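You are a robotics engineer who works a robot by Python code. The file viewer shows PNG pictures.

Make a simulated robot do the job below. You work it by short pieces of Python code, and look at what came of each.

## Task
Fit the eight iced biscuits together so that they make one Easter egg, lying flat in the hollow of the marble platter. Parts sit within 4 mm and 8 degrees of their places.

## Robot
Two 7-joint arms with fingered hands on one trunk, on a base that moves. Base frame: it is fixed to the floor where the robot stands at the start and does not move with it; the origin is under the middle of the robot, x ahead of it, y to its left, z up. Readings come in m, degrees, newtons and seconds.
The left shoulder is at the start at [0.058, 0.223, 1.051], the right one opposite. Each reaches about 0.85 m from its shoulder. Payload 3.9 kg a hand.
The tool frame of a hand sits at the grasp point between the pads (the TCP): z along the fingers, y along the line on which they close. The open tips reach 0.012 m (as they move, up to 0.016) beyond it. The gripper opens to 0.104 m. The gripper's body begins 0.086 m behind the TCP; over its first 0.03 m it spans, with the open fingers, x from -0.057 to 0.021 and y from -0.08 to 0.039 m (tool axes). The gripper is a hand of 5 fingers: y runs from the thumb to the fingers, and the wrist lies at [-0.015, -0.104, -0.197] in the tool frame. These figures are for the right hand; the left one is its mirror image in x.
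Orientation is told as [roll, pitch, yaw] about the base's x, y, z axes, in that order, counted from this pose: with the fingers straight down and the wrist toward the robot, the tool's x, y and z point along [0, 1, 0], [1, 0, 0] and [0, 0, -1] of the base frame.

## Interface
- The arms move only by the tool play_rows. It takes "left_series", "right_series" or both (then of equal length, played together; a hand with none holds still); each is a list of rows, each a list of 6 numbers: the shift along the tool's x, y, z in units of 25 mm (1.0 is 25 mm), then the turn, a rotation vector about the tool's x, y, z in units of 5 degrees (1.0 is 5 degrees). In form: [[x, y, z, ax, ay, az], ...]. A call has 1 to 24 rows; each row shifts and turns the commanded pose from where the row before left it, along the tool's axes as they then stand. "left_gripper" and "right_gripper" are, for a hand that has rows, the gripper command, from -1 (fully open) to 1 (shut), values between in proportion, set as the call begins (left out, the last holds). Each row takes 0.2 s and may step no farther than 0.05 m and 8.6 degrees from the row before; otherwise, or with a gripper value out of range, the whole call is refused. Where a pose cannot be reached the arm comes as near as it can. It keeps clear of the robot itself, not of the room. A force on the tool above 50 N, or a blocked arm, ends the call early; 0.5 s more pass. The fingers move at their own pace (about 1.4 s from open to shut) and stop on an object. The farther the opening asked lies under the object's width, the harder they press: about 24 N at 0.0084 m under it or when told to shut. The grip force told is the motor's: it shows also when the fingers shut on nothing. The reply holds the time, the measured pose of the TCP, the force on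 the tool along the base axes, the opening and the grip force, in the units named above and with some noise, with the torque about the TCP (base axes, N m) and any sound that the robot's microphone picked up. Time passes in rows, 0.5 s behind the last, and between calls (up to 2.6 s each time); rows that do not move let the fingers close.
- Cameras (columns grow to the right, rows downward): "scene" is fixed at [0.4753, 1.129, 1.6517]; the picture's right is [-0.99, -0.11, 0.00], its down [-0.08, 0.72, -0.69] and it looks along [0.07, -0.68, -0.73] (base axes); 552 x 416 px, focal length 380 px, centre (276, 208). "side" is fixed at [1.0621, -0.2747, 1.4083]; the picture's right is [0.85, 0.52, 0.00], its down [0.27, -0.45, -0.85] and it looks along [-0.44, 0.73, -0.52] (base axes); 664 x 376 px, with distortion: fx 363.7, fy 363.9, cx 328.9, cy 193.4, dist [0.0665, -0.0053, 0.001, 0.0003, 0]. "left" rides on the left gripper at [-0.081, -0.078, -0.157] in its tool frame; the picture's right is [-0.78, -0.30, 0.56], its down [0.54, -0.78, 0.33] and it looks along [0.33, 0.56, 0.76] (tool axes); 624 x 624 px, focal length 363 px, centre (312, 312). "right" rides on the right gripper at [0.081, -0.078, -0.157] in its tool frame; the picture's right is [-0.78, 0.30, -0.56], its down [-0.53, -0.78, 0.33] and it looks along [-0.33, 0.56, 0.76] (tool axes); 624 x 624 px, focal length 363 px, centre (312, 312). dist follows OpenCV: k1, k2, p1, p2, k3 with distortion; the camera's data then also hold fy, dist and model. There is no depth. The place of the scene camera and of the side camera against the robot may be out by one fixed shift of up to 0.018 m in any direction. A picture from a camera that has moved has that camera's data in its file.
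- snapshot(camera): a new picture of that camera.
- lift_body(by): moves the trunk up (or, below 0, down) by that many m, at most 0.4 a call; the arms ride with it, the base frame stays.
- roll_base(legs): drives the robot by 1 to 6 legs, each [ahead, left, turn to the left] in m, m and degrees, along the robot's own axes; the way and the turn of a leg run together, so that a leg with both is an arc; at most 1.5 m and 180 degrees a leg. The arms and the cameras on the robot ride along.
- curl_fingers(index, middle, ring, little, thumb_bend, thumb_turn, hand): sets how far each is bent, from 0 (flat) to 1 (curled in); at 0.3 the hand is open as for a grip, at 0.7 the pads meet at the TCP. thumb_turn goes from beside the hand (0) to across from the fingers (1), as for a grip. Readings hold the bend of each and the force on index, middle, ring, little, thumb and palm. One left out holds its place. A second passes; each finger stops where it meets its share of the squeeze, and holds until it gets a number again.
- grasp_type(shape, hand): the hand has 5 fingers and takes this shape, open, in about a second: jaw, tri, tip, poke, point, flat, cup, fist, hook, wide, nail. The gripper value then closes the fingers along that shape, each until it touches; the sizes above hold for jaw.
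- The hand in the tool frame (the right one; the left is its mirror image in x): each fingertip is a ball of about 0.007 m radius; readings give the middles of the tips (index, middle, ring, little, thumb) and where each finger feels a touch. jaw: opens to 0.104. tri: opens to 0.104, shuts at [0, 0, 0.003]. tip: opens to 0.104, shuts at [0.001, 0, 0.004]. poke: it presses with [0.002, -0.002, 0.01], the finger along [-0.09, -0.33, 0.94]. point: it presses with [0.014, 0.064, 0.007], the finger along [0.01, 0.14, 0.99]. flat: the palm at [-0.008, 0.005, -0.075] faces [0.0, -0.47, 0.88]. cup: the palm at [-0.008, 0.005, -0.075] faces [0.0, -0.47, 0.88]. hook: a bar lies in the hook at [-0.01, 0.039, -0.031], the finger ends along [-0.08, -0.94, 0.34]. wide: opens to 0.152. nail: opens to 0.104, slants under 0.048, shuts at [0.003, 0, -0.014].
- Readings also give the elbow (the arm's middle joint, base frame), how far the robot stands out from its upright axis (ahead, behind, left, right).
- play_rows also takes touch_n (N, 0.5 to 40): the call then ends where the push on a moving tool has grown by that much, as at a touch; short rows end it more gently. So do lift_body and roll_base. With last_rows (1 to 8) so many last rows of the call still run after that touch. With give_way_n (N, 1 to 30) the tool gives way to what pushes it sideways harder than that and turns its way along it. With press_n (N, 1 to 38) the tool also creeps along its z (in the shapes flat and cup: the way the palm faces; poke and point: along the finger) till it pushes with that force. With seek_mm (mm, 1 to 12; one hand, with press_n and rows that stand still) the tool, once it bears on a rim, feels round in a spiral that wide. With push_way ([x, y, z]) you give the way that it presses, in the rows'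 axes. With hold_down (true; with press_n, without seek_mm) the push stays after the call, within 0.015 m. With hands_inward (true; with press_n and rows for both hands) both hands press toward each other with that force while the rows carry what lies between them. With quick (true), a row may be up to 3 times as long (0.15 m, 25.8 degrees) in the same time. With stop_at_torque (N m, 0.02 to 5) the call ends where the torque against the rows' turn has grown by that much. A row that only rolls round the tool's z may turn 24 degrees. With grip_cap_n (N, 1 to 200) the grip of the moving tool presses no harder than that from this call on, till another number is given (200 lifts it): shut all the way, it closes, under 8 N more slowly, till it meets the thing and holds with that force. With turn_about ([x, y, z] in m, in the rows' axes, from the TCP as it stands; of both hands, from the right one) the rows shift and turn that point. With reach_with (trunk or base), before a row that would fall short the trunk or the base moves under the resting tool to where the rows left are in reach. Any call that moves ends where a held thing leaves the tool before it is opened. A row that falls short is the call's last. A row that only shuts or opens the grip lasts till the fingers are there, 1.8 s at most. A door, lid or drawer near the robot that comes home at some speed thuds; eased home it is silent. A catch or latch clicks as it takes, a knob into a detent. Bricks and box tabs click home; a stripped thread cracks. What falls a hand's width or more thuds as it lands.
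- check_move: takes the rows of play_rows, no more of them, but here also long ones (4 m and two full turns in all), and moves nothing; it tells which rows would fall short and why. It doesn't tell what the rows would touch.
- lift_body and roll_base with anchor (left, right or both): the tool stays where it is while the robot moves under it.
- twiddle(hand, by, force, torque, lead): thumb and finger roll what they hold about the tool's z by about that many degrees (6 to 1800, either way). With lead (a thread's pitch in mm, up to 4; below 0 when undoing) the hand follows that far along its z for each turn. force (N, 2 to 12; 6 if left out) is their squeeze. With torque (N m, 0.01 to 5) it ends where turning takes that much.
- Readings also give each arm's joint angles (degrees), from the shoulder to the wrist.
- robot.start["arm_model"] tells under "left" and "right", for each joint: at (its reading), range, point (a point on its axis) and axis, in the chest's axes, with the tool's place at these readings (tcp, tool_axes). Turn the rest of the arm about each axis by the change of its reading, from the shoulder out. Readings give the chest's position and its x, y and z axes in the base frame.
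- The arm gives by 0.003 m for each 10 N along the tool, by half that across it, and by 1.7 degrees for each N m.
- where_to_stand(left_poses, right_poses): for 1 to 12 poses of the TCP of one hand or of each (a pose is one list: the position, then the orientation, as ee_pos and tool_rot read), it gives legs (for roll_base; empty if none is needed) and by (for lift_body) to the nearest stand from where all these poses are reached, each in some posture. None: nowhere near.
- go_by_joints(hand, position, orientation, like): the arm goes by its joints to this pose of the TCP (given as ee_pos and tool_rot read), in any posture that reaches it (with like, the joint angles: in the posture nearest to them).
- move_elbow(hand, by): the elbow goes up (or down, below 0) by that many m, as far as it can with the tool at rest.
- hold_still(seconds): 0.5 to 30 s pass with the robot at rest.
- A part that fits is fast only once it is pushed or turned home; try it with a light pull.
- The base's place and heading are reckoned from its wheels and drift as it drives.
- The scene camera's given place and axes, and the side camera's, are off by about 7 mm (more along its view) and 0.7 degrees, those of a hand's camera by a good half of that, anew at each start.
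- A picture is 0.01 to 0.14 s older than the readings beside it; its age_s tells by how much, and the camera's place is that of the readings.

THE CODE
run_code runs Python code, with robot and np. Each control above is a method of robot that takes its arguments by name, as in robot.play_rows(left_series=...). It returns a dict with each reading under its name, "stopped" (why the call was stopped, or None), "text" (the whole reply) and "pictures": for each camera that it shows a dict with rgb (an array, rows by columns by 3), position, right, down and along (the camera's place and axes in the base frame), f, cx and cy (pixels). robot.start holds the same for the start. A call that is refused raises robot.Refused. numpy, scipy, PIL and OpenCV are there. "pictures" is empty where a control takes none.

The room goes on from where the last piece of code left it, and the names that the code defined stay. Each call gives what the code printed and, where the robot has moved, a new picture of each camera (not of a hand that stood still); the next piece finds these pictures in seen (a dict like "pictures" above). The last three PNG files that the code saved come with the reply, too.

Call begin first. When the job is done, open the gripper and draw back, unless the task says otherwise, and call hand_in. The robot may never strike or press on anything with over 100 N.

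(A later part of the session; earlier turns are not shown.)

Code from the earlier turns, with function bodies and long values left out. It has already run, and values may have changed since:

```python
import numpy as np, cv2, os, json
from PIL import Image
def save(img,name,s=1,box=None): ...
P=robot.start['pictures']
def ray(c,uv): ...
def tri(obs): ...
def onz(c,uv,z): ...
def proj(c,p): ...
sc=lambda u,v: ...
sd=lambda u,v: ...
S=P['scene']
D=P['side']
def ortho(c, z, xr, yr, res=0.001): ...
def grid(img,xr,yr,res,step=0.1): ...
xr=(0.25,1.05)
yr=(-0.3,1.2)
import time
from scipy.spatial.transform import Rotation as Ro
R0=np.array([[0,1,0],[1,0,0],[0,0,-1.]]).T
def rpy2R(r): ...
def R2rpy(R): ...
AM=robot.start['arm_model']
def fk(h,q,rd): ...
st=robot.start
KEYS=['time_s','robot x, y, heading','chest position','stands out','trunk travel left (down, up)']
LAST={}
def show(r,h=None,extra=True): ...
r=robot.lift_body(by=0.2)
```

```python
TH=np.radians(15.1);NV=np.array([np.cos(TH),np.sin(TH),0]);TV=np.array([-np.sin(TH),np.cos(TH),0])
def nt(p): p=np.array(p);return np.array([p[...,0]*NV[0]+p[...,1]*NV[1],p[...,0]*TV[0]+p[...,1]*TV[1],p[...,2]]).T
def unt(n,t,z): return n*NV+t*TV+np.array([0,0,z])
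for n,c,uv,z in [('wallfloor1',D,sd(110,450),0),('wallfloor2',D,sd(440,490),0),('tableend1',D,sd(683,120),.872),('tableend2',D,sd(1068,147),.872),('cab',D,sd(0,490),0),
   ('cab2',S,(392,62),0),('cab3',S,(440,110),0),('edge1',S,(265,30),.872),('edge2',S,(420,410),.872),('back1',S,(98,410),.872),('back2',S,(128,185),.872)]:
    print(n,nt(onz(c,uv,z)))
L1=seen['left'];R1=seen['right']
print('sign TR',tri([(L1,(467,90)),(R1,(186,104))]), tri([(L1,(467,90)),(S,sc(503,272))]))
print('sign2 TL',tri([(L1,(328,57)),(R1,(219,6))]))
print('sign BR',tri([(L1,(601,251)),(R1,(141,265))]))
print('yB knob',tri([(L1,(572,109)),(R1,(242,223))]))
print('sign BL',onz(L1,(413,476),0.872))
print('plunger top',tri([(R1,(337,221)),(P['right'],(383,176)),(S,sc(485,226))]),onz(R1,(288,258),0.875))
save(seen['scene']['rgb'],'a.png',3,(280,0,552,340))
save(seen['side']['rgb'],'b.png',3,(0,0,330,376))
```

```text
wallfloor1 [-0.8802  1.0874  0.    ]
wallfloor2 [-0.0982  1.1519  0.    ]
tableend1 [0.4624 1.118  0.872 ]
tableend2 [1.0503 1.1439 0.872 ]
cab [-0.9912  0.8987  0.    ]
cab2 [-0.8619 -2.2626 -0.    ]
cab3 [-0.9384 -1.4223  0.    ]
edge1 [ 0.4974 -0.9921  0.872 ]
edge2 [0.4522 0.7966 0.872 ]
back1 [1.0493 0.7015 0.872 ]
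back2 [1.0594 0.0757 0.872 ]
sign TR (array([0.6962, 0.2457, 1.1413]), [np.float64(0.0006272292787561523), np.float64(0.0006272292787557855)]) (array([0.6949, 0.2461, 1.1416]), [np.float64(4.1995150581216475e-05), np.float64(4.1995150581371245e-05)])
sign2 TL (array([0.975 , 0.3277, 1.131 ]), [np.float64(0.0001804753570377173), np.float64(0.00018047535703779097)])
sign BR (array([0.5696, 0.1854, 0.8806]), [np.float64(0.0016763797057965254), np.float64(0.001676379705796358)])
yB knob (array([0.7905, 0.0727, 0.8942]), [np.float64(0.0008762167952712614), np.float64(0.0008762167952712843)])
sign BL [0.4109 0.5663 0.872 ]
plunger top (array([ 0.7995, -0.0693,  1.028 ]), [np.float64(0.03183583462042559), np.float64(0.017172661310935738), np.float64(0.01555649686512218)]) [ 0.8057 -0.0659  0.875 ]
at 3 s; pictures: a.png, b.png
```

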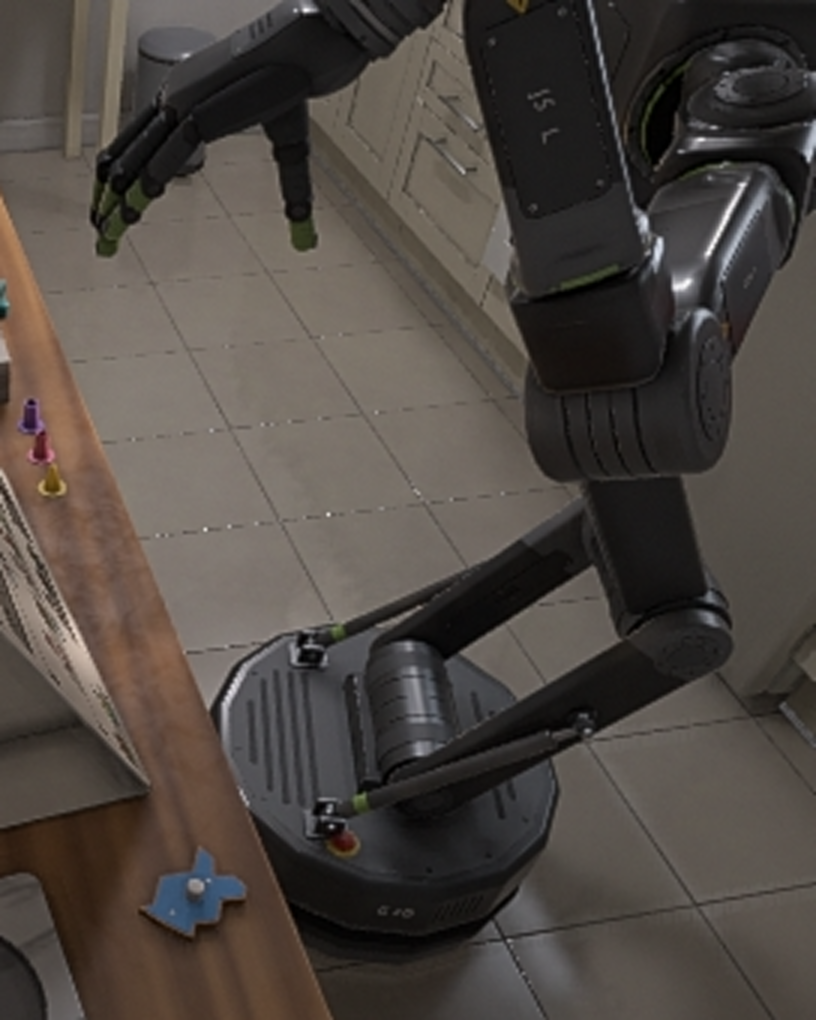

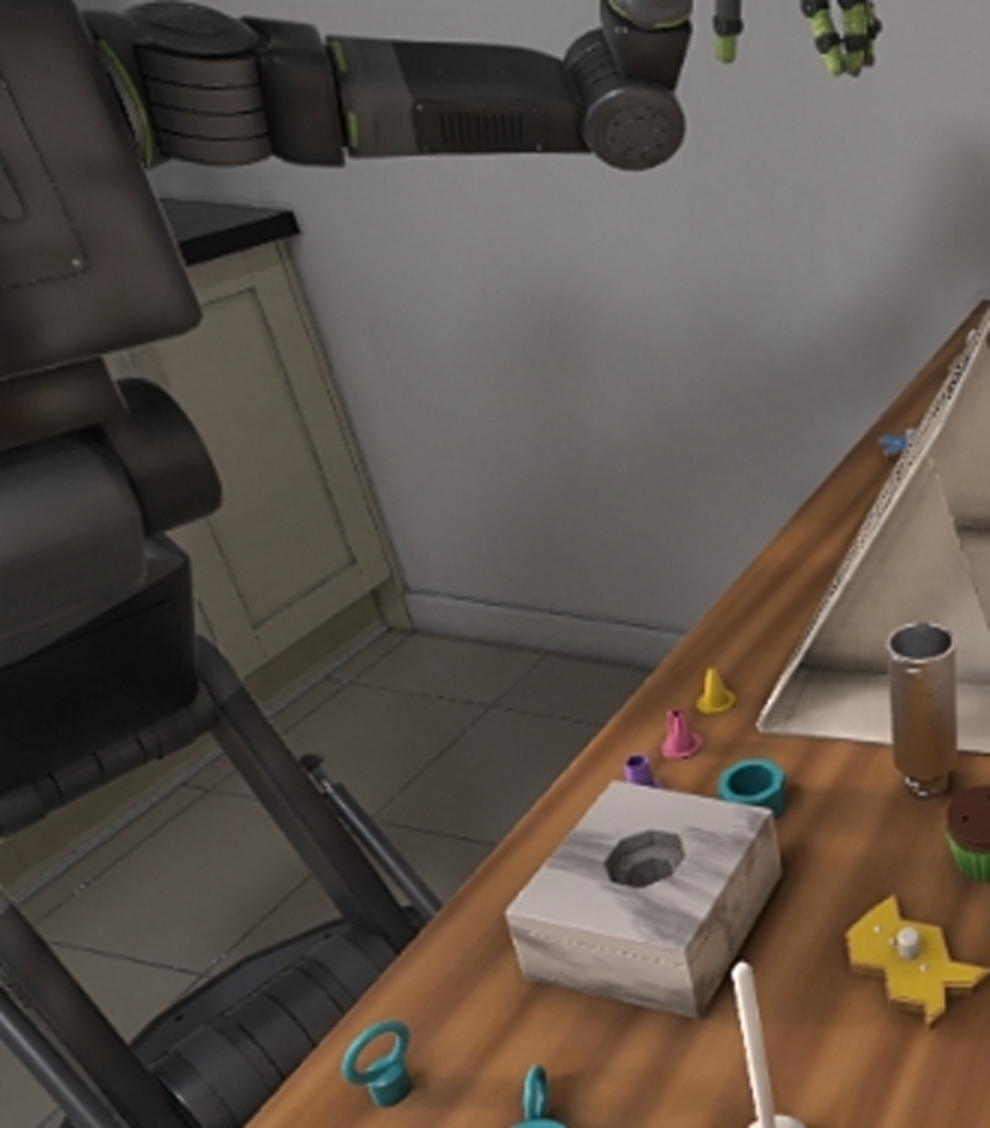

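```python
TH=np.radians(16.3);NV=np.array([np.cos(TH),np.sin(TH),0]);TV=np.array([-np.sin(TH),np.cos(TH),0])
for n,c,uv,z in [('wallfloor1',D,sd(110,450),0),('wallfloor2',D,sd(440,490),0),('tableend1',D,sd(683,120),.872),('tableend2',D,sd(1068,147),.872),
   ('edge1',S,(265,30),.872),('edge2',S,(420,410),.872),('back1',S,(98,410),.872),('back2',S,(128,185),.872),('leg1',P['right'],(123/2,750/2),0),('leg1b',P['right'],(140/2,752/2),0),('leg1c',P['right'],(107/2,747/2),0),('leg2',P['left'],(690/2,1215/2),0)]:
    print(n,nt(onz(c,uv,z)))
def ony(c,uv,y):
    o,d=ray(c,uv);return o+d*(y-o[1])/d[1]
for y in (0,0.06,0.12): print('waist',ony(seen['side'],(220/3,490/3),y),'chest',ony(seen['side'],(200/3,325/3),y),'hip',ony(seen['side'],(190/3,600/3),y))
for uv in [(160,560),(130,485),(80,462),(25,463)]: print('base rim',onz(P['right'],uv,0.24),np.hypot(*onz(P['right'],uv,0.24)[:2]))
def cur(h,r=None):
    r=r or LAST
    return np.array(r[h+'_ee_pos']),rpy2R(r[h+'_tool_rot'])
def mkrows(p0,Ra,p1,Rb,step=0.03,astep=6,n=None):
    rv=Ro.from_matrix(Ra.T@Rb).as_rotvec()
    if n is None: n=max(1,int(np.ceil(max(np.linalg.norm(p1-p0)/step,np.degrees(np.linalg.norm(rv))/astep))))
    rows=[];R=Ra.copy();dR=Ro.from_rotvec(rv/n).as_matrix()
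    for i in range(n):
        rows.append([float(x) for x in np.r_[R.T@(p1-p0)/n/0.025,np.degrees(rv/n)/5]]);R=R@dR
    return rows
p,R=cur('left')
rows=mkrows(p,R,p+[0.1,-0.1,0],R)
c=robot.check_move(left_series=rows);print(c)
```

```text
wallfloor1 [-0.8572  1.1056  0.    ]
wallfloor2 [-0.0741  1.1537  0.    ]
tableend1 [0.4858 1.108  0.872 ]
tableend2 [1.074  1.1217 0.872 ]
edge1 [ 0.4765 -1.0023  0.872 ]
edge2 [0.4688 0.787  0.872 ]
back1 [1.0638 0.6794 0.872 ]
back2 [1.0607 0.0535 0.872 ]
leg1 [0.5117 0.1002 0.    ]
leg1b [0.5134 0.0779 0.    ]
leg1c [0.5119 0.1214 0.    ]
leg2 [0.5474 1.0653 0.    ]
waist [0.3551 0.     1.1021] chest [0.4108 0.     1.2134] hip [0.2443 0.     0.9871]
waist [0.2006 0.06   1.0352] chest [0.2686 0.06   1.1708] hip [0.0657 0.06   0.8951]
waist [0.0462 0.12   0.9683] chest [0.1263 0.12   1.1282] hip [-0.1129  0.12    0.8031]
base rim [ 0.13   -0.2209  0.24  ] 0.2562832138451531
base rim [ 0.2544 -0.066   0.24  ] 0.26283428909784445
base rim [0.2606 0.0665 0.24  ] 0.26898928446960396
base rim [0.2194 0.1659 0.24  ] 0.27511692774632135
{'stopped': None, 'text': 'every row is in reach\nleft fingertips at the last pose, as now bent (base frame): [[0.578, 0.345, 1.29], [0.579, 0.362, 1.289], [0.58, 0.379, 1.293], [0.577, 0.394, 1.312], [0.461, 0.351, 1.291]]', 'every row is in reach': '', 'left fingertips at the last pose, as now bent (base frame)': [[0.578, 0.345, 1.29], [0.579, 0.362, 1.289], [0.58, 0.379, 1.293], [0.577, 0.394, 1.312], [0.461, 0.351, 1.291]], 'pictures': {}}
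at 3 s; pictures: scene, side
```

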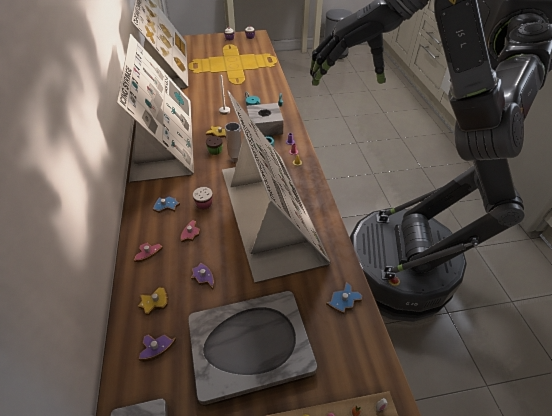

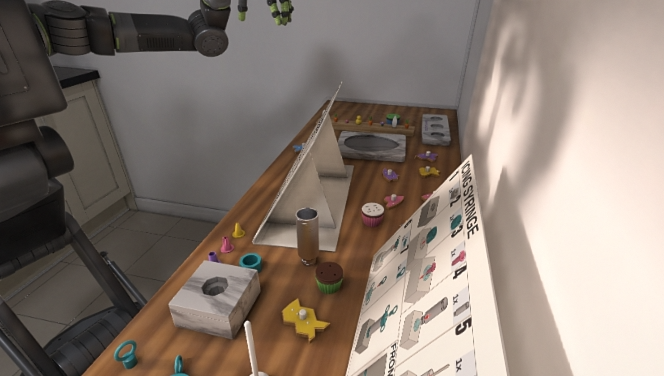

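```python
from scipy.spatial import cKDTree
from scipy.optimize import least_squares
ZT=0.872
def quad(a,b,c,d,s=0.01):
    a,b,c,d=map(np.array,(a,b,c,d))
    n=int(max(np.linalg.norm(b-a),np.linalg.norm(c-d))/s)+2;m=int(max(np.linalg.norm(d-a),np.linalg.norm(c-b))/s)+2
    u,v=np.meshgrid(np.linspace(0,1,n),np.linspace(0,1,m));u=u.reshape(-1,1);v=v.reshape(-1,1)
    return (1-v)*((1-u)*a+u*b)+v*((1-u)*d+u*c)
def cyl(x,y,r,z1):
    return np.array([[x+r*np.cos(a),y+r*np.sin(a),z] for a in np.linspace(0,6.28,14) for z in np.arange(ZT,z1+.005,0.008)]+[[x,y,z1]])
BR=np.array([0.570,0.186,ZT]);BL=np.array([0.408,0.566,ZT]);TR=np.array([0.696,0.246,1.143]);TL=TR+BL-BR
bk=np.array([0.92,0.392,0])
def rib(f):
    a=BR+(BL-BR)*f;top=a+(TR-BR)*0.75
    return quad(a,a+bk*0.165,top,top)
s2BL=np.array([0.822,0.277,ZT]);s2BR=np.array([0.925,-0.13,ZT]);s2TL=np.array([0.975,0.328,1.131])
OBS={'sign':np.vstack([quad(BR,BL,TL,TR),rib(0.2),rib(0.8)]),
 'sign2':np.vstack([quad(s2BL,s2BR,s2BR+s2TL-s2BL,s2TL)]),
 'tube':cyl(0.709,0.205,0.02,1.003),'cupW':cyl(0.763,0.404,0.026,0.917),'cupC':cyl(0.783,0.168,0.026,0.917),
 'plunger':np.vstack([cyl(0.80,-0.066,0.005,1.035),cyl(0.80,-0.066,0.018,0.89)]),
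 'block':quad((0.575,0.05,0.935),(0.685,0.09,0.935),(0.715,-0.01,0.935),(0.60,-0.045,0.935)),
 'rack':quad((0.28,0.865,0.95),(0.67,0.98,0.95),(0.65,1.04,0.95),(0.26,0.92,0.95)),
 'stand':quad((0.71,0.92,0.9),(0.80,0.95,0.9),(0.74,1.17,0.9),(0.65,1.14,0.9))}
def mktree():
    global OP,ON,TREE
    OP=np.vstack(list(OBS.values()));ON=sum([[k]*len(v) for k,v in OBS.items()],[]);TREE=cKDTree(OP)
mktree()
HS=np.array([(-0.015,-0.104,-0.197,0.058),(-0.015,-0.07,-0.15,0.046),(-0.015,-0.04,-0.115,0.042),(-0.015,-0.005,-0.09,0.042),(-0.015,0.02,-0.065,0.038),(-0.04,0.03,-0.05,0.022),(0,0.03,-0.03,0.016),(0,-0.04,-0.05,0.02),(0.081,-0.078,-0.157,0.033),(0.05,-0.075,-0.155,0.03)])
def spheres(h,p,R,pts):
    H=HS.copy()
    if h=='left':H[:,0]*=-1
    C=[H[:,:3]@R.T+p];r=[H[:,3]]
    for a,b,rr,n in [(pts[1],pts[3],0.06,6),(pts[3],pts[4],0.058,3),(pts[4],pts[5],0.05,6)]:
        C.append(a+np.linspace(0,1,n)[:,None]*(b-a));r.append(np.full(n,rr))
    return np.vstack(C),np.concatenate(r)
WALLN=1.06;WALLT=1.12
def clear(h,p,R,pts,detail=False):
    C,r=spheres(h,p,R,pts)
    d,i=TREE.query(C);d=d-r
    q=nt(C)
    w1=WALLN-q[:,0]-r;w2=WALLT-q[:,1]-r
    tb=np.where(q[:,0]>0.47-r,q[:,2]-r-ZT,1);tb[:10]=1
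    al=np.stack([d,w1,w2,tb])
    if detail:
        k,j=np.unravel_index(al.argmin(),al.shape)
        return round(float(al.min()),3),[ON[i[j]],'wall','lwall','table'][k],int(j)
    return al.min(0)
def chest(n,t,hd,z):
    f=(1.26-z)/0.2025;x=-0.0275+0.0465*f;pit=0.14+9.5*f
    Rz=Ro.from_euler('z',hd,degrees=True).as_matrix()
    C=Rz@Ro.from_euler('y',pit,degrees=True).as_matrix()
    return {'chest axes':C.T,'chest position':unt(n,t,z)+Rz@[x,0.003,0]}
AMn={h:(np.array(AM[h]['point']),np.array(AM[h]['axis'])/np.linalg.norm(AM[h]['axis'],axis=1)[:,None],np.array(AM[h]['at']),np.array(AM[h]['tcp']),np.array(AM[h]['tool_axes']).T,np.array(AM[h]['range'])) for h in AM}
def rod(a,th):
    K=np.array([[0,-a[2],a[1]],[a[2],0,-a[0]],[-a[1],a[0],0]]);return np.eye(3)+np.sin(th)*K+(1-np.cos(th))*K@K
def fkj(h,q,rd):
    Pp,A,at,tcp,TA,_=AMn[h];R=np.array(rd['chest axes']).T;t=np.array(rd['chest position'],float);pts=np.zeros((7,3));ax=np.zeros((7,3))
    dq=np.radians(np.array(q)-at)
    for i in range(7):
        pts[i]=R@Pp[i]+t;ax[i]=R@A[i]
        R=R@rod(A[i],dq[i]);t=pts[i]-R@Pp[i]
    return R@tcp+t,R@TA,pts,ax
def rvec(R):
    return cv2.Rodrigues(R)[0].ravel()
def ik(h,p,R,rd,q0,it=40,mg=4):
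    q=np.array(q0,float);lo=AMn[h][5][:,0]+mg;hi=AMn[h][5][:,1]-mg;q=np.clip(q,lo,hi)
    for k in range(it):
        pp,RR,pts,ax=fkj(h,q,rd)
        e=np.r_[p-pp,0.3*rvec(R@RR.T)]
        if np.linalg.norm(e)<3e-4: return q,True
        J=np.vstack([np.cross(ax,pp-pts).T,0.3*ax.T])
        for _ in range(2):
            dq=J.T@np.linalg.solve(J@J.T+2e-4*np.eye(6),e)
            bl=((q<=lo+1e-6)&(dq<0))|((q>=hi-1e-6)&(dq>0))
            if not bl.any():break
            J[:,bl]=0
        dq=np.degrees(dq);dq*=min(1,20/max(abs(dq).max(),1e-9));q=np.clip(q+dq,lo,hi)
    return q,False
def nullsweep(h,p,R,rd,q,step=8,n=25):
    out=[q]
    for sg in (1,-1):
        qq=q.copy();pv=None
        for k in range(n):
            pp,RR,pts,ax=fkj(h,qq,rd);J=np.vstack([np.cross(ax,pp-pts).T,0.3*ax.T]);v=np.linalg.svd(J)[2][-1]
            if pv is None: v=v*sg*np.sign(v[2] if abs(v[2])>1e-3 else 1)
            elif v@pv<0: v=-v
            pv=v;q2,ok=ik(h,p,R,rd,qq+v*step,it=8)
            if not ok or np.linalg.norm(q2-qq)<step*0.3:break
            qq=q2;out.append(qq)
    return out
QS={'left':[[73,63,-16,96,69,-113,14],[90,30,-60,70,60,-60,0],[60,10,0,70,0,-30,0]],'right':[[133,10,-69,97,-81,111,-90],[73,63,-16,96,-69,113,-14],[90,30,-60,70,-60,60,0],[60,10,0,70,0,30,0]]}
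def best(h,p,R,rd,seeds=None):
    b=(-1,None,None)
    for q0 in (seeds or QS[h]):
        q,ok=ik(h,p,R,rd,q0)
        if not ok: continue
        for qq in nullsweep(h,p,R,rd,q,step=12,n=14):
            pp,RR,pts,_=fkj(h,qq,rd);c=clear(h,pp,RR,pts).min()
            if c>b[0]+1e-4: b=(c,qq,clear(h,pp,RR,pts,True))
        if seeds is None and b[0]>0.03: break
    return b
BIS={'blue2':(0.37,0.668),'purA':(0.708,0.642),'purB':(0.765,0.826),'yelA':(0.80,0.718),'pinkB':(0.862,0.585),'pinkA':(0.775,0.514),'blue1':(0.868,0.42),'plat':(0.555,0.795),'platR':(0.53,0.745)}
t0=time.time()
rd=chest(0.30,0.47,16,1.26)
for k,xy in BIS.items():
    s=''
    for yaw in range(-120,121,20):
        b=best('left',np.array([*xy,0.89 if 'plat' not in k else 0.91]),rpy2R([0,0,16+yaw]),rd);s+='%5d'%(b[0]*1000) if b[1] is not None else '    -'
    print('%6s'%k,s)
print(time.time()-t0)
```

```text
blue2    39   44   52   57    -    -   82   89   61   27    -    -    -
  purA     -   87   85   65   51   39   21    5   -8    -    -    -    -
  purB     -    -    -    -   23   30   35   42   47    -    -    -    -
  yelA     -    -    -    -   20   26   32    -    -    -    -    -    -
 pinkB     -    -    -    -    -    -    -    -    -    -    -    -    -
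 pinkA     -    -    -    -    -    -    -    -    -    -    -    -    -
 blue1     -    -    -    -    -    -    -    -    -    -    -    -    -
  plat    89   86   85   85   89   80   51   45   46   20   16   36    -
 platR   107  114  112  115   85   46    9   -5   16  -18  -35    -    -
11.427700996398926
at 3 s; pictures: none, as the robot has not moved
```

```python
def table(h,rd,keys,yaws=range(-120,121,20),tilt=0):
    print('       '+''.join('%5d'%y for y in yaws))
    for k in keys:
        xy=BIS[k];s=''
        for yaw in yaws:
            b=best(h,np.array([*xy,0.89 if 'plat' not in k else 0.91]),rpy2R([0,tilt,16+yaw]),rd);s+='%5d'%(b[0]*1000) if b[1] is not None else '    -'
        print('%6s '%k+s)
for n,t,hd,z in [(0.30,0.47,-45,1.26),(0.30,0.47,-70,1.26),(0.30,0.47,-45,1.15),(0.30,0.6,-70,1.2)]:
    print(n,t,hd,z);table('left',chest(n,t,16+hd,z),BIS.keys(),range(-160,101,20))
```

```text
0.3 0.47 -45 1.26
        -160 -140 -120 -100  -80  -60  -40  -20    0   20   40   60   80  100
 blue2    54    -    -    -    -    -    -    -    -    -    -    -    -    -
  purA    39   52   76  108   85   65   51   39   25   22   30   49   75  -48
  purB   -66  -53  -29    2   27   22   23   30   35   42   47   30   -4  -32
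  yelA     -  -56  -32    0   24   19   20   26   32   38   46   27   -8  -35
 pinkB     -    -    -  -22    2   -2   -2    4   10   16   24    4    -    -
 pinkA     -   24   34   39   45   54   63   49   35   32   36   29   20    -
 blue1     -    -    -    -   24   37   33   27   24    -    -    -    -    -
  plat    91   88   89   86   85   85   89    -    -    -   46   20   10    -
 platR   100  102  107  114  112  115    -    -    -    -    -  -18    -    -
0.3 0.47 -70 1.26
        -160 -140 -120 -100  -80  -60  -40  -20    0   20   40   60   80  100
 blue2     -    -    -    -    -    -    -    -    -    -    -    -    -    -
  purA    39   52   76  108   85   65   51   39   25   22   30   49    8   43
  purB   -66  -53  -29    2   27   22   23   29   35   42   47   30   -4  -32
  yelA   -70  -56  -32    0   24   19   19   26   32   39   46   27   -8  -35
 pinkB     -  -78  -54  -22    2   -2   -2    4   10   16   24    4  -30  -57
 pinkA    10   24   35   39   45   54   63   49   35   32   36   29   25   26
 blue1     -    -  -14   17   42   37   33   27   25   29   -3  -19    -    -
  plat    91   88   89   86   85   85   84    -    -    -    -    -   16   36
 platR   100   95   91   89   83   82    -    -    -    -    -    -    -  -11
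0.3 0.47 -45 1.15
        -160 -140 -120 -100  -80  -60  -40  -20    0   20   40   60   80  100
 blue2     -    -    -    -    -    -    -    -    -    -    -    -    -    -
  purA    39   52   76  108   85   65   51   39   25   22   30   49    -    -
  purB   -66  -53  -29    2   27   22   23   30   35   42   47   30   -4  -32
  yelA   -70  -56  -32    0   24   19   19   26   32   38   46   27   -8  -35
 pinkB     -    -  -54  -22    2   -3   -2    4   10   16   24    4  -30    -
 pinkA    10   24   34   39   45   54   63   49   35   32   36   26    6  -14
 blue1     -    -    -   17   42   37   33   27   10  -10  -41    -    -    -
  plat    91   88   85   75   74   68    -    -    -    -    -    -  -52    -
 platR   100   95   84   76    -    -    -    -    -    -    -    -    -    -
0.3 0.6 -70 1.2
        -160 -140 -120 -100  -80  -60  -40  -20    0   20   40   60   80  100
 blue2     -    -    -    -    -    -    -    -    -    -    -    -    -    -
  purA    39   52   76  108   85   65   51   39   25   22   30   49  -41   17
  purB   -67  -53  -29    2   27   22   23   29   35   42   47   30   -4  -32
  yelA   -70  -56  -32    0   24   19   19   26   32   38   46   27   -8  -35
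 pinkB     -    -  -54  -22    1   -2   -2    4   10   16   24    4  -30    -
 pinkA    10   24   34   39   45   54   63   49   35   32   36   29   20   -6
 blue1     -    -    -   17   42   37   33   27   23  -13    -    -    -    -
  plat    91   88   85   86   83    -    -    -    -    -    -    -   16   36
 platR   100   93   85    -    -    -    -    -    -    -    -    -  -35  -11
at 3 s; pictures: none, as the robot has not moved
```

```python
def drive(n,t,hd=None,turn_first=False,**kw):
    x,y,h0=LAST['robot x, y, heading'];tg=unt(n,t,0)[:2]
    hd=h0 if hd is None else hd
    a=np.radians(hd if turn_first else h0);d=tg-[x,y]
    leg=[float(d[0]*np.cos(a)+d[1]*np.sin(a)),float(-d[0]*np.sin(a)+d[1]*np.cos(a)),0]
    legs=[leg] if np.linalg.norm(d)>0.003 else []
    if abs(hd-h0)>0.3: legs=([[0,0,float(hd-h0)]]+legs) if turn_first else (legs+[[0,0,float(hd-h0)]])
    r=robot.roll_base(legs=legs,**kw);show(r);print('base nt',nt([*r['robot x, y, heading'][:2],0]));return r
r=drive(0.12,0.47,-15)
```

```text
stopped: None
left pos [0.5109, 0.8177, 1.2922] rot [-0.2, 0.0, -15.4] F [0.7, -1.0, 0.8] w 0.1038 gf 0.0 q [73.2, 62.9, -16.3, 95.7, 69.0, -113.4, 13.6] elb [0.2799, 0.946, 1.2313]
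right pos [0.2846, 0.4497, 1.3915] rot [-0.2, 0.1, -15.4] F [0.9, -0.1, -0.2] w 0.1037 gf 0.0 q [132.9, 9.9, -68.9, 96.7, -81.1, 111.2, -90.5] elb [0.1528, 0.1742, 1.4878]
{'time_s': 7.8, 'robot x, y, heading': [-0.0168, 0.4927, -15.2], 'chest position': [-0.0416, 0.5037, 1.2601], 'stands out': [0.498, 0.315, 0.586, 0.322], 'trunk travel left (down, up)': [-0.374, 0.017]} [[0.9645, -0.2641, -0.0025], [0.2641, 0.9645, -0.0018], [0.0029, 0.0011, 1.0]]
base nt [0.1222 0.4776 0.    ]
at 8 s; pictures: scene, right, left, side
```

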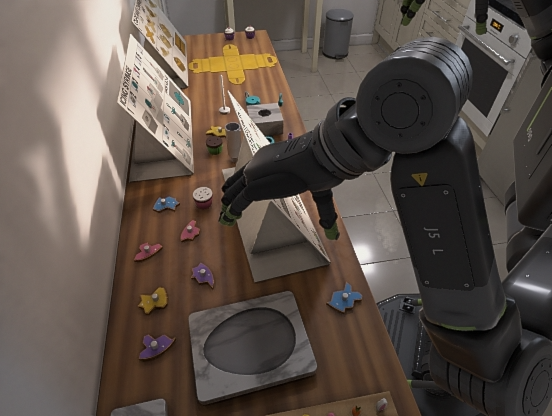

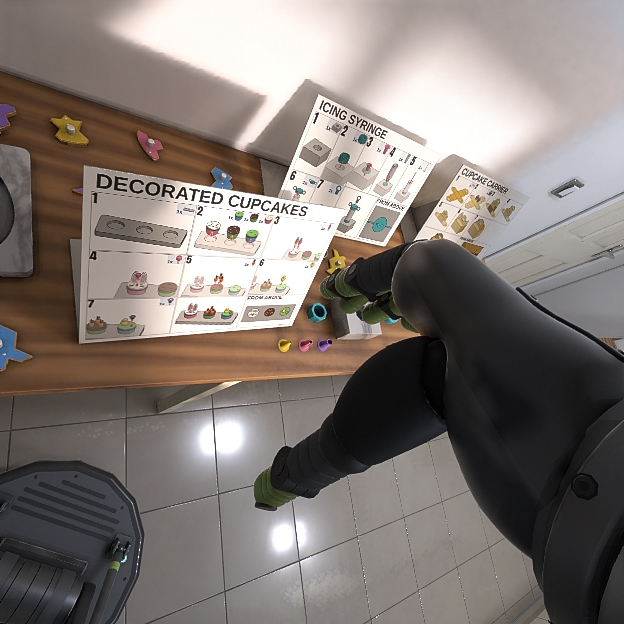

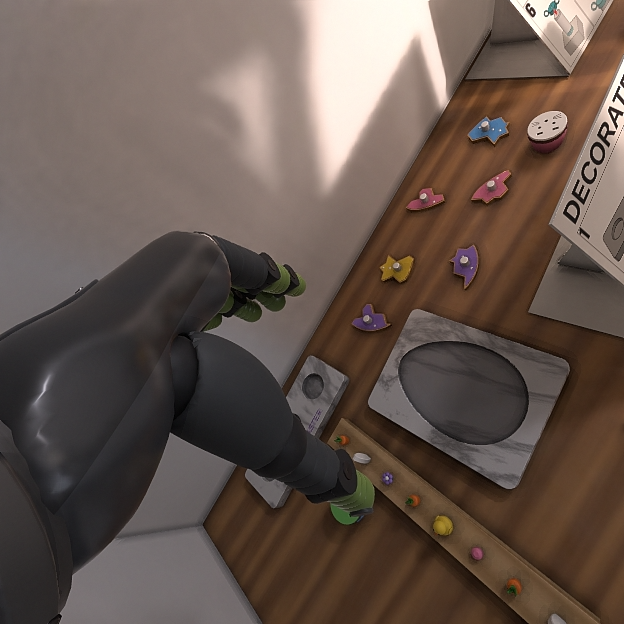

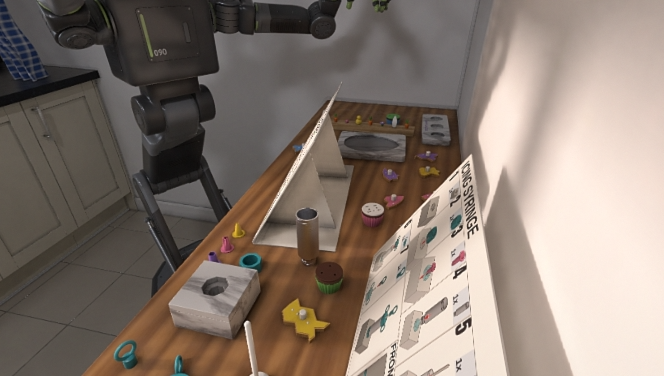

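```python
VIEWS=[]
def keep(pic,r,h,tag):
    d=dict(pic);d['tcp']=np.array(r[h+'_ee_pos']);d['R']=rpy2R(r[h+'_tool_rot']);d['h']=h;d['tag']=tag;d['base']=list(LAST['robot x, y, heading']);d['q']=r.get(h+'_joint angles')
    VIEWS.append(d);return d
def upd(r): LAST.update({k:v for k,v in r.items() if k!='pictures'})
def nowclear(h):
    p,R,pts,_=fkj(h,LAST[h+'_joint angles'],LAST);return clear(h,p,R,pts,True)
def predict(h,p1,Rb,n=12):
    p0,Ra=cur(h);q=np.array(LAST[h+'_joint angles']);pf,Rf,_,_=fkj(h,q,LAST);off=pf-p0
    rv=Ro.from_matrix(Ra.T@Rb).as_rotvec();w=(9,);ok=True
    for s in np.linspace(0,1,n)[1:]:
        p=p0+(p1-p0)*s;R=Ra@Ro.from_rotvec(rv*s).as_matrix()
        q,o=ik(h,p+off,R,LAST,q,mg=0);ok&=o
        pp,RR,pts,_=fkj(h,q,LAST);c=clear(h,p,R,pts-off,True)
        if c[0]<w[0]: w=c
    return ok,w,np.round(q)
def move(h,p1,Rb=None,step=0.025,astep=6,minc=0.012,chunk=24,quiet=False,settle=0,**kw):
    p1=np.array(p1,float);p0,Ra=cur(h)
    if Rb is None: Rb=Ra
    elif np.ndim(Rb)==1: Rb=rpy2R(Rb)
    ok,w,q=predict(h,p1,Rb)
    if w[0]<minc: raise Exception('predicted clearance %s %s %s'%(w,ok,q))
    rows=mkrows(p0,Ra,p1,Rb,step,astep)
    if len(rows)<=24:
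        c=robot.check_move(**{h+'_series':rows})
    else: c=robot.check_move(**{h+'_series':mkrows(p0,Ra,p1,Rb,n=24)})
    if 'every row is in reach' not in c['text']: raise Exception(c['text'])
    rows+=[[0]*6]*settle
    for i in range(0,len(rows),chunk):
        r=robot.play_rows(**{h+'_series':rows[i:i+chunk]},**kw);upd(r)
        if r['stopped']: print('STOPPED',r['stopped']);break
        if nowclear(h)[0]<minc*0.5: print('LOW CLEARANCE',nowclear(h));break
    if not quiet: print(h,'pos',r[h+'_ee_pos'],'rot',r[h+'_tool_rot'],'F',r[h+'_ft_force'],'w',r[h+'_width'],'q',r[h+'_joint angles'],'elb',r[h+'_elbow'],'clr',nowclear(h),'chest',r['chest position'])
    return r
def snap(h,tag=''):
    r=robot.snapshot(camera=h);upd(r);return keep(r['pictures'][h],LAST,h,tag)
r=drive(0.24,0.47)
p,R=cur('left');print(predict('left',np.array([0.60,0.85,1.1]),R))
r=move('left',[0.60,0.85,1.1],chunk=4)
r=robot.snapshot(camera='left');print(r.keys(),r['text'])
```

```text
stopped: None
left pos [0.6289, 0.8446, 1.2937] rot [-0.2, 0.0, -15.4] F [-0.5, 0.1, 0.3] w 0.1038 gf 0.2 q [73.2, 62.9, -16.3, 95.8, 69.0, -113.5, 13.7] elb [0.3967, 0.972, 1.2322]
right pos [0.4024, 0.476, 1.3912] rot [-0.2, 0.1, -15.4] F [0.8, 0.3, -0.9] w 0.1037 gf 0.0 q [132.9, 10.0, -68.9, 96.8, -81.0, 111.2, -90.5] elb [0.2711, 0.2026, 1.4867]
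{'time_s': 9.8, 'robot x, y, heading': [0.1023, 0.5182, -14.9], 'chest position': [0.0763, 0.5301, 1.2597], 'stands out': [0.497, 0.315, 0.586, 0.322], 'trunk travel left (down, up)': [-0.374, 0.017]} [[0.9645, -0.2642, -0.0024], [0.2642, 0.9645, -0.0022], [0.0029, 0.0015, 1.0]]
base nt [0.2436 0.4687 0.    ]
(True, (0.14, 'rack', 15), array([  5.,  65.,  22., 116.,  66., -89.,  15.]))
left pos [0.5984, 0.8508, 1.1007] rot [-0.3, -0.1, -15.4] F [0.5, 0.1, 0.5] w 0.1038 q [29.7, 102.7, -30.5, 116.4, 84.6, -50.4, 25.6] elb [0.242, 1.0467, 1.3218] clr (0.122, 'lwall', 15) chest [0.074, 0.5305, 1.2599]
dict_keys(['stopped', 'text', 'taken', 'pictures']) taken
at 13 s; pictures: scene, right, left, side
```

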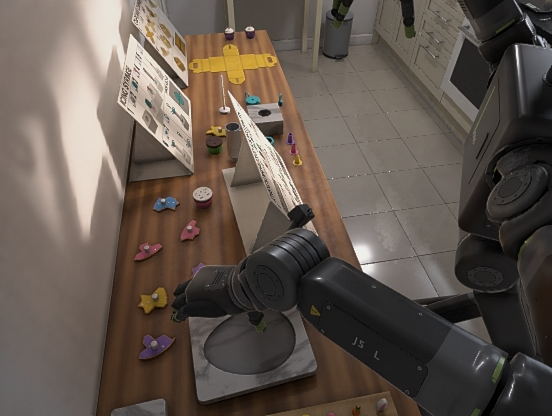

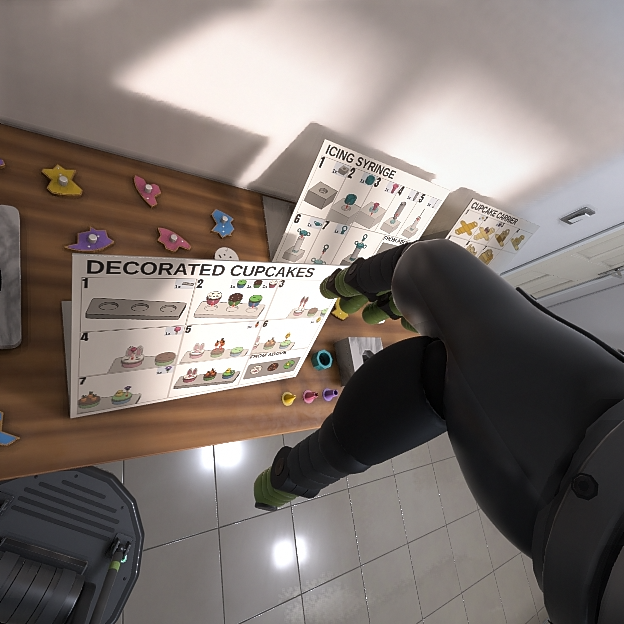

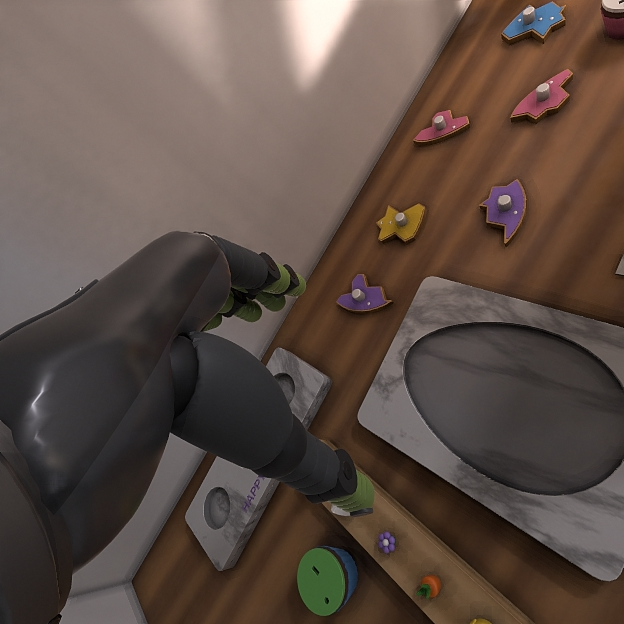

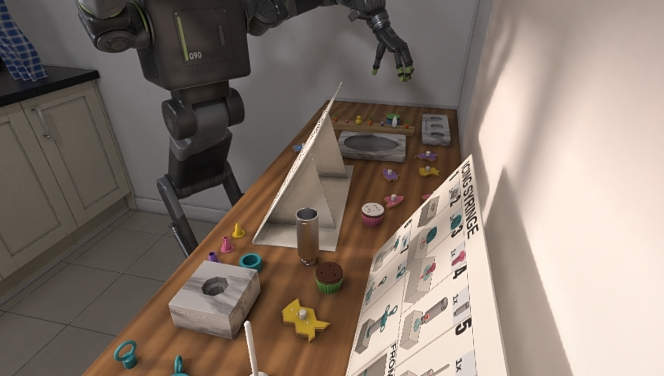

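```python
v=snap('left','a0')
def grip(h,g,n=1,**kw):
    r=robot.play_rows(**{h+'_series':[[0]*6]*n,h+'_gripper':g},**kw);upd(r);return r
ims=[]
for shp in ['tip','nail','tri']:
    r=robot.grasp_type(shape=shp,hand='left');upd(r)
    for g in (0.4,0.6,0.77):
        r=grip('left',g)
        print(shp,g,r['left_width'],r['left_fingertips'],r['left_bend'])
    ims.append(r['pictures']['left']['rgb'][200:560,130:490])
save(np.hstack(ims),'a.png',1.5)
print(r['pictures']['left']['position'],r['left_ee_pos'],r['left_tool_rot'])
```

```text
tip 0.4 0.0342 [[-0.0011, 0.0223, 0.0024], [0.0092, -0.0054, -0.0465], [0.0249, -0.0074, -0.0547], [0.0364, -0.0079, -0.0615], [-0.0006, -0.0228, 0.0028]] [0.58, 0.93, 0.95, 0.96, 0.57, 1.0]
tip 0.6 0.0176 [[-0.0007, 0.0171, 0.004], [0.0092, -0.0054, -0.0465], [0.0248, -0.0073, -0.0557], [0.0364, -0.0079, -0.0615], [0.0006, -0.0171, 0.003]] [0.62, 0.93, 0.95, 0.96, 0.63, 1.0]
tip 0.77 0.0101 [[-0.0008, 0.0113, 0.0038], [0.0092, -0.0054, -0.0465], [0.0248, -0.0073, -0.0557], [0.037, -0.0082, -0.0625], [-0.0002, -0.0127, 0.0022]] [0.67, 0.93, 0.95, 0.96, 0.66, 1.0]
Traceback (most recent call last):
  File "code12", line 11, in <module>
    ims.append(r['pictures']['left']['rgb'][200:560,130:490])
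               ~~~~~~~~~~~~~^^^^^^^^
KeyError: 'left'
at 18 s; pictures: scene, left, side
```

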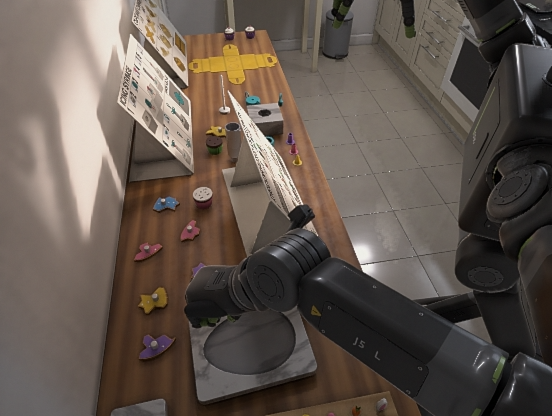

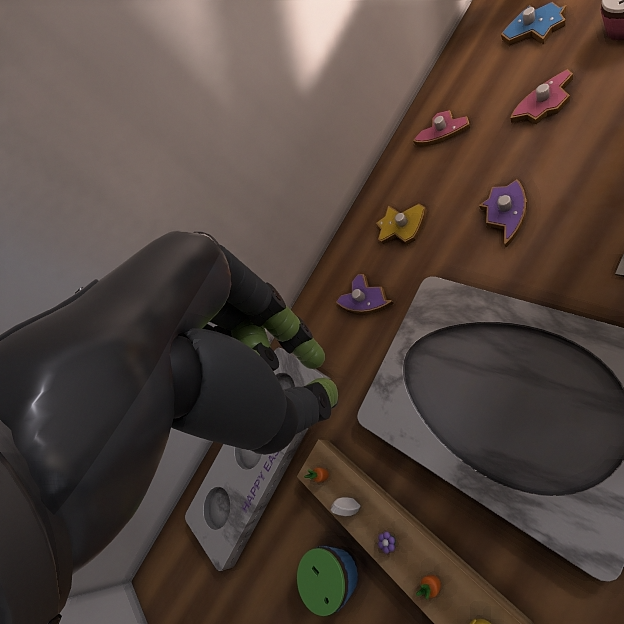

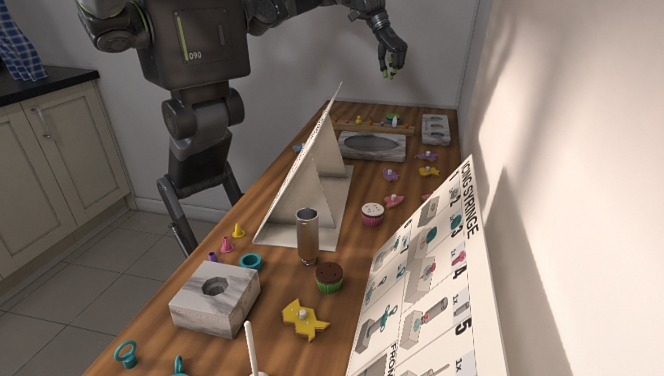

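```python
ims=[robot.snapshot(camera='left')['pictures']['left']['rgb'][290:450,230:390]]
for shp in ['nail','tri']:
    r=robot.grasp_type(shape=shp,hand='left');upd(r)
    for g in (0.4,0.6,0.77):
        r=grip('left',g,n=5)
        print(shp,g,r['left_width'],r['left_fingertips'],r['left_bend'])
    pc=robot.snapshot(camera='left')['pictures']['left']
    ims.append(pc['rgb'][290:450,230:390])
save(np.hstack(ims),'a.png',3.3)
for i in range(4):
    pc=robot.snapshot(camera='left')['pictures']['left'];print(pc['position'],pc['right'],pc['along'],pc['age_s'])
for i in range(4):
    r=robot.hold_still(seconds=0.5);upd(r);pc=robot.snapshot(camera='left')['pictures']['left'];print(r['left_ee_pos'],r['left_tool_rot'],pc['position'],pc['right'],pc['along'],r['left_ft_force'])
```

```text
nail 0.4 0.0322 [[-0.0016, 0.0228, -0.0141], [0.0092, -0.0054, -0.0465], [0.0248, -0.0071, -0.0555], [0.037, -0.0082, -0.0625], [-0.0023, -0.0251, -0.0146]] [0.7, 0.93, 0.95, 0.96, 0.5, 1.0]
nail 0.6 0.0203 [[-0.0032, 0.0178, -0.0143], [0.0092, -0.0054, -0.0465], [0.0248, -0.0071, -0.0555], [0.037, -0.0082, -0.0625], [-0.003, -0.0176, -0.0153]] [0.72, 0.93, 0.95, 0.96, 0.5, 1.0]
nail 0.77 0.0121 [[-0.0031, 0.0122, -0.0144], [0.0092, -0.0054, -0.0465], [0.0248, -0.0071, -0.0555], [0.0363, -0.0078, -0.0625], [-0.0024, -0.0144, -0.0152]] [0.73, 0.93, 0.95, 0.96, 0.5, 1.0]
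tri 0.4 0.0307 [[-0.0082, 0.0221, 0.0036], [0.0094, 0.0221, 0.0036], [0.0248, -0.0074, -0.0559], [0.0363, -0.0078, -0.0625], [-0.0005, -0.0228, 0.0029]] [0.59, 0.58, 0.95, 0.96, 0.58, 1.0]
tri 0.6 0.0186 [[-0.0078, 0.0178, 0.0036], [0.009, 0.0188, 0.004], [0.0248, -0.0074, -0.0559], [0.0369, -0.0083, -0.0618], [-0.0003, -0.0175, 0.003]] [0.62, 0.62, 0.95, 0.96, 0.64, 1.0]
tri 0.77 0.0126 [[-0.0088, 0.013, 0.004], [0.009, 0.0134, 0.0039], [0.0245, -0.0071, -0.0558], [0.0361, -0.0085, -0.0623], [-0.0006, -0.0139, 0.0034]] [0.66, 0.65, 0.95, 0.96, 0.65, 1.0]
[0.5016 0.7926 1.2581] [-0.4926 -0.6711 -0.5541] [ 0.6247  0.1707 -0.762 ] 0.118
[0.5016 0.7926 1.2581] [-0.4926 -0.6711 -0.5541] [ 0.6247  0.1707 -0.762 ] 0.118
[0.5016 0.7926 1.2581] [-0.4926 -0.6711 -0.5541] [ 0.6247  0.1707 -0.762 ] 0.118
[0.5016 0.7926 1.2581] [-0.4926 -0.6711 -0.5541] [ 0.6247  0.1707 -0.762 ] 0.118
[0.5983, 0.8505, 1.1011] [-0.3, -0.1, -15.4] [0.5016 0.7926 1.2581] [-0.4926 -0.6711 -0.5541] [ 0.6248  0.1706 -0.762 ] [0.6, -0.1, -0.2]
[0.5983, 0.8505, 1.1011] [-0.3, -0.1, -15.4] [0.5016 0.7926 1.2581] [-0.4927 -0.671  -0.5542] [ 0.6248  0.1707 -0.762 ] [0.2, -0.7, 0.4]
[0.5983, 0.8505, 1.1011] [-0.3, -0.1, -15.4] [0.5016 0.7926 1.2581] [-0.4927 -0.6711 -0.5541] [ 0.6247  0.1706 -0.762 ] [0.4, -0.3, -0.4]
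[0.5983, 0.8505, 1.1011] [-0.3, -0.1, -15.4] [0.5016 0.7926 1.2581] [-0.4926 -0.6711 -0.5541] [ 0.6248  0.1706 -0.762 ] [-0.2, -0.1, -0.2]
at 33 s; pictures: scene, side, a.png
```

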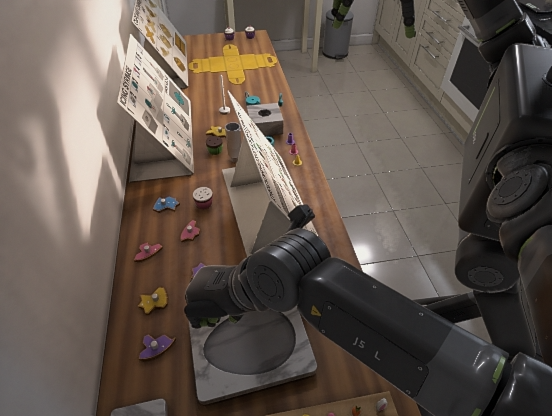

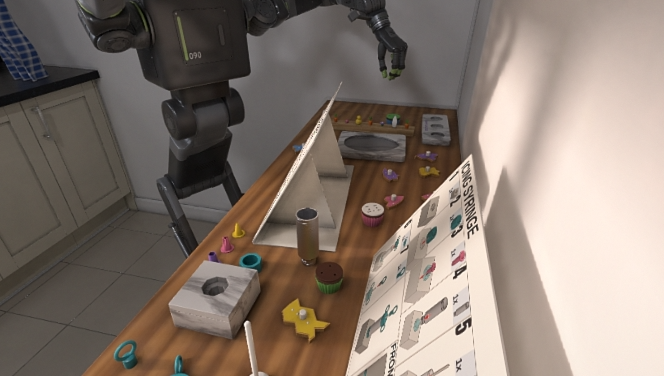

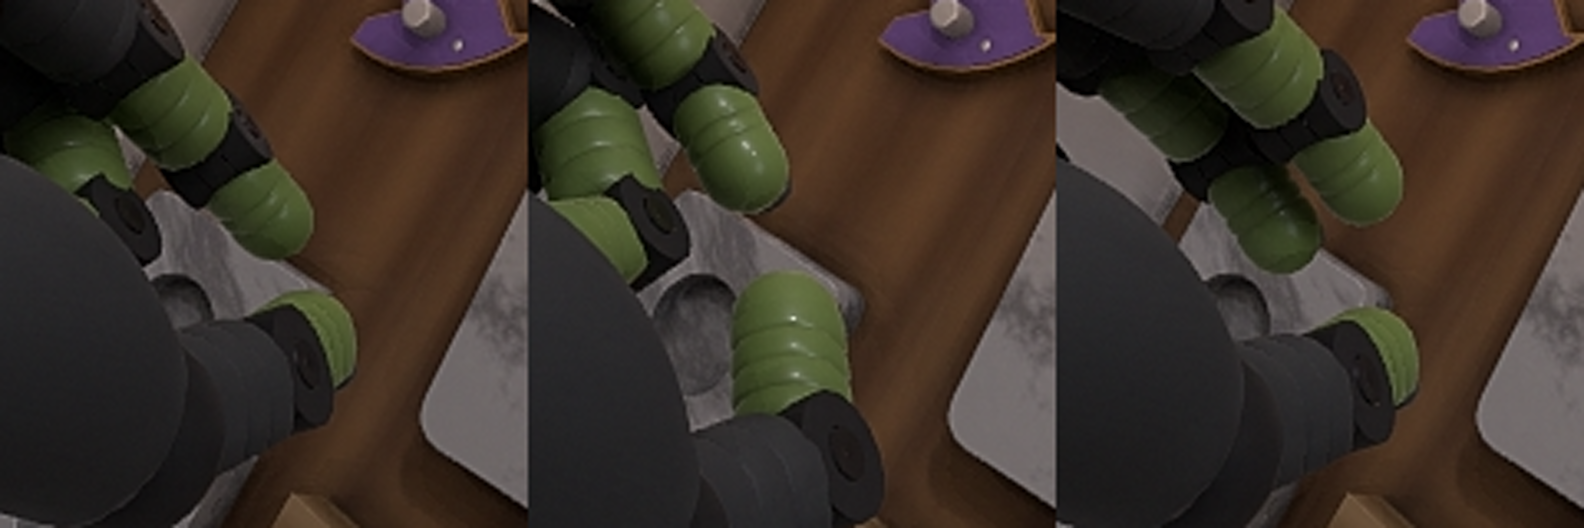

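```python
def camR(c): return np.array([c['right'],c['down'],c['along']]).T
def orth(M):
    u,s,vt=np.linalg.svd(M);return u@vt
MOUNT={}
for h,c in (('left',P['left']),('right',P['right'])):
    Rt=rpy2R(st[h+'_tool_rot']);MOUNT[h]=(orth(Rt.T@camR(c)),Rt.T@(c['position']-np.array(st[h+'_ee_pos'])))
print(MOUNT)
def viewpose(h,target,yaw,frac,dist,pix=(400,260)):
    Rm,tm=MOUNT[h];dcam=np.array([(pix[0]-312)/362.7,(pix[1]-312)/362.7,1]);dcam/=np.linalg.norm(dcam)
    d=R0@Rm@dcam
    ax=np.cross(d,[0,0,-1]);ang=np.arcsin(np.linalg.norm(ax));ax/=np.linalg.norm(ax)
    R=Ro.from_euler('z',yaw,degrees=True).as_matrix()@Ro.from_rotvec(ax*ang*frac).as_matrix()@R0
    cp=np.array(target)-R@Rm@dcam*dist
    return cp-R@tm,R
PL=np.array([0.555,0.795,0.90])
for tg,yaw,fr,d,pix in [(PL,-15,0.5,0.3,(420,300)),(PL,-15,1,0.27,(420,260)),(PL,-50,1,0.27,(420,260)),(PL,-80,0.5,0.3,(420,300)),(PL,20,1,0.27,(420,260)),(PL,50,0.6,0.3,(420,300))]:
    p,R=viewpose('left',tg,yaw,fr,d,pix);print(p,R2rpy(R),predict('left',p,R))
```

```text
{'left': (array([[-0.7751,  0.537 ,  0.333 ],
       [-0.2969, -0.7748,  0.5582],
       [ 0.5578,  0.3337,  0.76  ]]), array([-0.0818, -0.0774, -0.1568])), 'right': (array([[-0.7773, -0.5328, -0.3346],
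       [ 0.2952, -0.7784,  0.554 ],
       [-0.5556,  0.3318,  0.7623]]), array([ 0.0823, -0.0788, -0.1566]))}
[0.5352 0.8648 1.0164] [ -2.4693  14.1791 -15.3072] (True, (0.099, 'rack', 5), array([ 25., 104., -40., 118.,  88., -49.,  24.]))
[0.5534 0.8757 0.9946] [ -1.6474  33.4693 -15.4954] (True, (0.069, 'rack', 5), array([ 29.,  77., -27., 100.,  80., -91.,  16.]))
[0.5999 0.862  0.9946] [ -1.6474  33.4693 -50.4954] (True, (0.119, 'rack', 7), array([ 43.,  65., -33.,  90.,  74., -99., -20.]))
[0.6099 0.8425 1.0164] [ -2.4693  14.1791 -80.3072] (True, (0.122, 'lwall', 15), array([ 41.,  69., -30.,  88.,  94., -90., -53.]))
[0.5074 0.8601 0.9946] [-1.6474 33.4693 19.5046] (True, (0.051, 'rack', 5), array([ 20.,  94., -31., 113.,  87., -75.,  58.]))
[0.4863 0.8116 1.0175] [-2.9909 17.0125 49.5526] (True, (0.094, 'rack', 5), array([ 23.,  92., -29., 136.,  67., -89., 113.]))
at 33 s; pictures: none, as the robot has not moved
```

```python
def view(h,tg,yaw,fr,d,pix=(420,280),tag='',**kw):
    p,R=viewpose(h,tg,yaw,fr,d,pix)
    r=move(h,p,R,settle=3,chunk=8,**kw)
    return snap(h,tag)
VIEWS.clear()
snap('left','plat')
for tg,yaw,fr,d,pix in [(PL,-15,0.5,0.3,(420,300)),(PL,-15,1,0.27,(440,260)),(PL,-50,1,0.27,(440,260)),(PL,-80,0.5,0.3,(440,300)),(PL,-30,0,0.33,(450,320)),(PL,20,1,0.28,(440,260)),(PL,45,0.6,0.3,(440,300))]:
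    view('left',tg,yaw,fr,d,pix,'plat')
def sheet(vs,name,cols=4,s=0.62):
    ims=[cv2.resize(v['rgb'] if isinstance(v,dict) else v,None,fx=s,fy=s,interpolation=cv2.INTER_AREA if s<1 else cv2.INTER_CUBIC) for v in vs]
    while len(ims)%cols: ims.append(np.zeros_like(ims[0]))
    Image.fromarray(np.vstack([np.hstack(ims[i:i+cols]) for i in range(0,len(ims),cols)])).save(name)
sheet(VIEWS,'a.png')
```

```text
left pos [0.5352, 0.8642, 1.0166] rot [-2.3, 14.3, -15.3] F [0.5, -0.3, 0.9] w 0.0125 q [25.0, 104.3, -39.7, 117.8, 87.9, -49.7, 24.0] elb [0.2426, 1.0439, 1.3277] clr (0.102, 'rack', 5) chest [0.0739, 0.5302, 1.2599]
left pos [0.5607, 0.8819, 0.9967] rot [0.9, 31.8, -14.6] F [0.1, 0.4, -0.1] w 0.0124 q [30.0, 77.5, -27.5, 100.0, 77.5, -90.1, 15.7] elb [0.3097, 1.0216, 1.1995] clr (0.073, 'rack', 5) chest [0.0744, 0.5303, 1.2599]
left pos [0.6125, 0.8613, 0.998] rot [1.1, 31.9, -49.8] F [-0.5, 0.9, -0.1] w 0.0124 q [43.2, 64.6, -32.6, 90.2, 72.2, -97.7, -21.1] elb [0.3595, 0.9817, 1.1635] clr (0.125, 'rack', 7) chest [0.0759, 0.5299, 1.2588]
left pos [0.6184, 0.8373, 1.0198] rot [-1.1, 13.3, -80.3] F [0.8, -0.3, -0.2] w 0.0124 q [39.4, 66.3, -25.0, 87.6, 90.6, -92.5, -53.4] elb [0.3468, 0.9909, 1.1642] clr (0.14, 'rack', 7) chest [0.0758, 0.53, 1.2588]
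left pos [0.5416, 0.8793, 1.043] rot [0.1, -0.2, -29.8] F [-0.4, 1.0, 0.0] w 0.0124 q [18.1, 119.5, -46.4, 119.0, 117.8, -19.0, -17.1] elb [0.214, 1.0177, 1.4067] clr (0.128, 'rack', 7) chest [0.0746, 0.5304, 1.2615]
left pos [0.5099, 0.8695, 1.009] rot [1.5, 31.7, 20.6] F [0.5, -0.8, -0.5] w 0.0124 q [-20.7, 133.7, -20.3, 113.5, 117.9, -36.1, 47.4] elb [0.3291, 0.9394, 1.4596] clr (0.068, 'rack', 5) chest [0.0756, 0.5299, 1.2599]
left pos [0.4849, 0.8298, 1.021] rot [-1.5, 16.4, 44.6] F [0.4, -0.1, -0.4] w 0.0124 q [-15.1, 138.6, -19.2, 135.0, 75.2, -38.3, 121.4] elb [0.3107, 0.9236, 1.4862] clr (0.095, 'rack', 5) chest [0.0753, 0.5298, 1.2609]
at 51 s; pictures: scene, left, side, a.png
```

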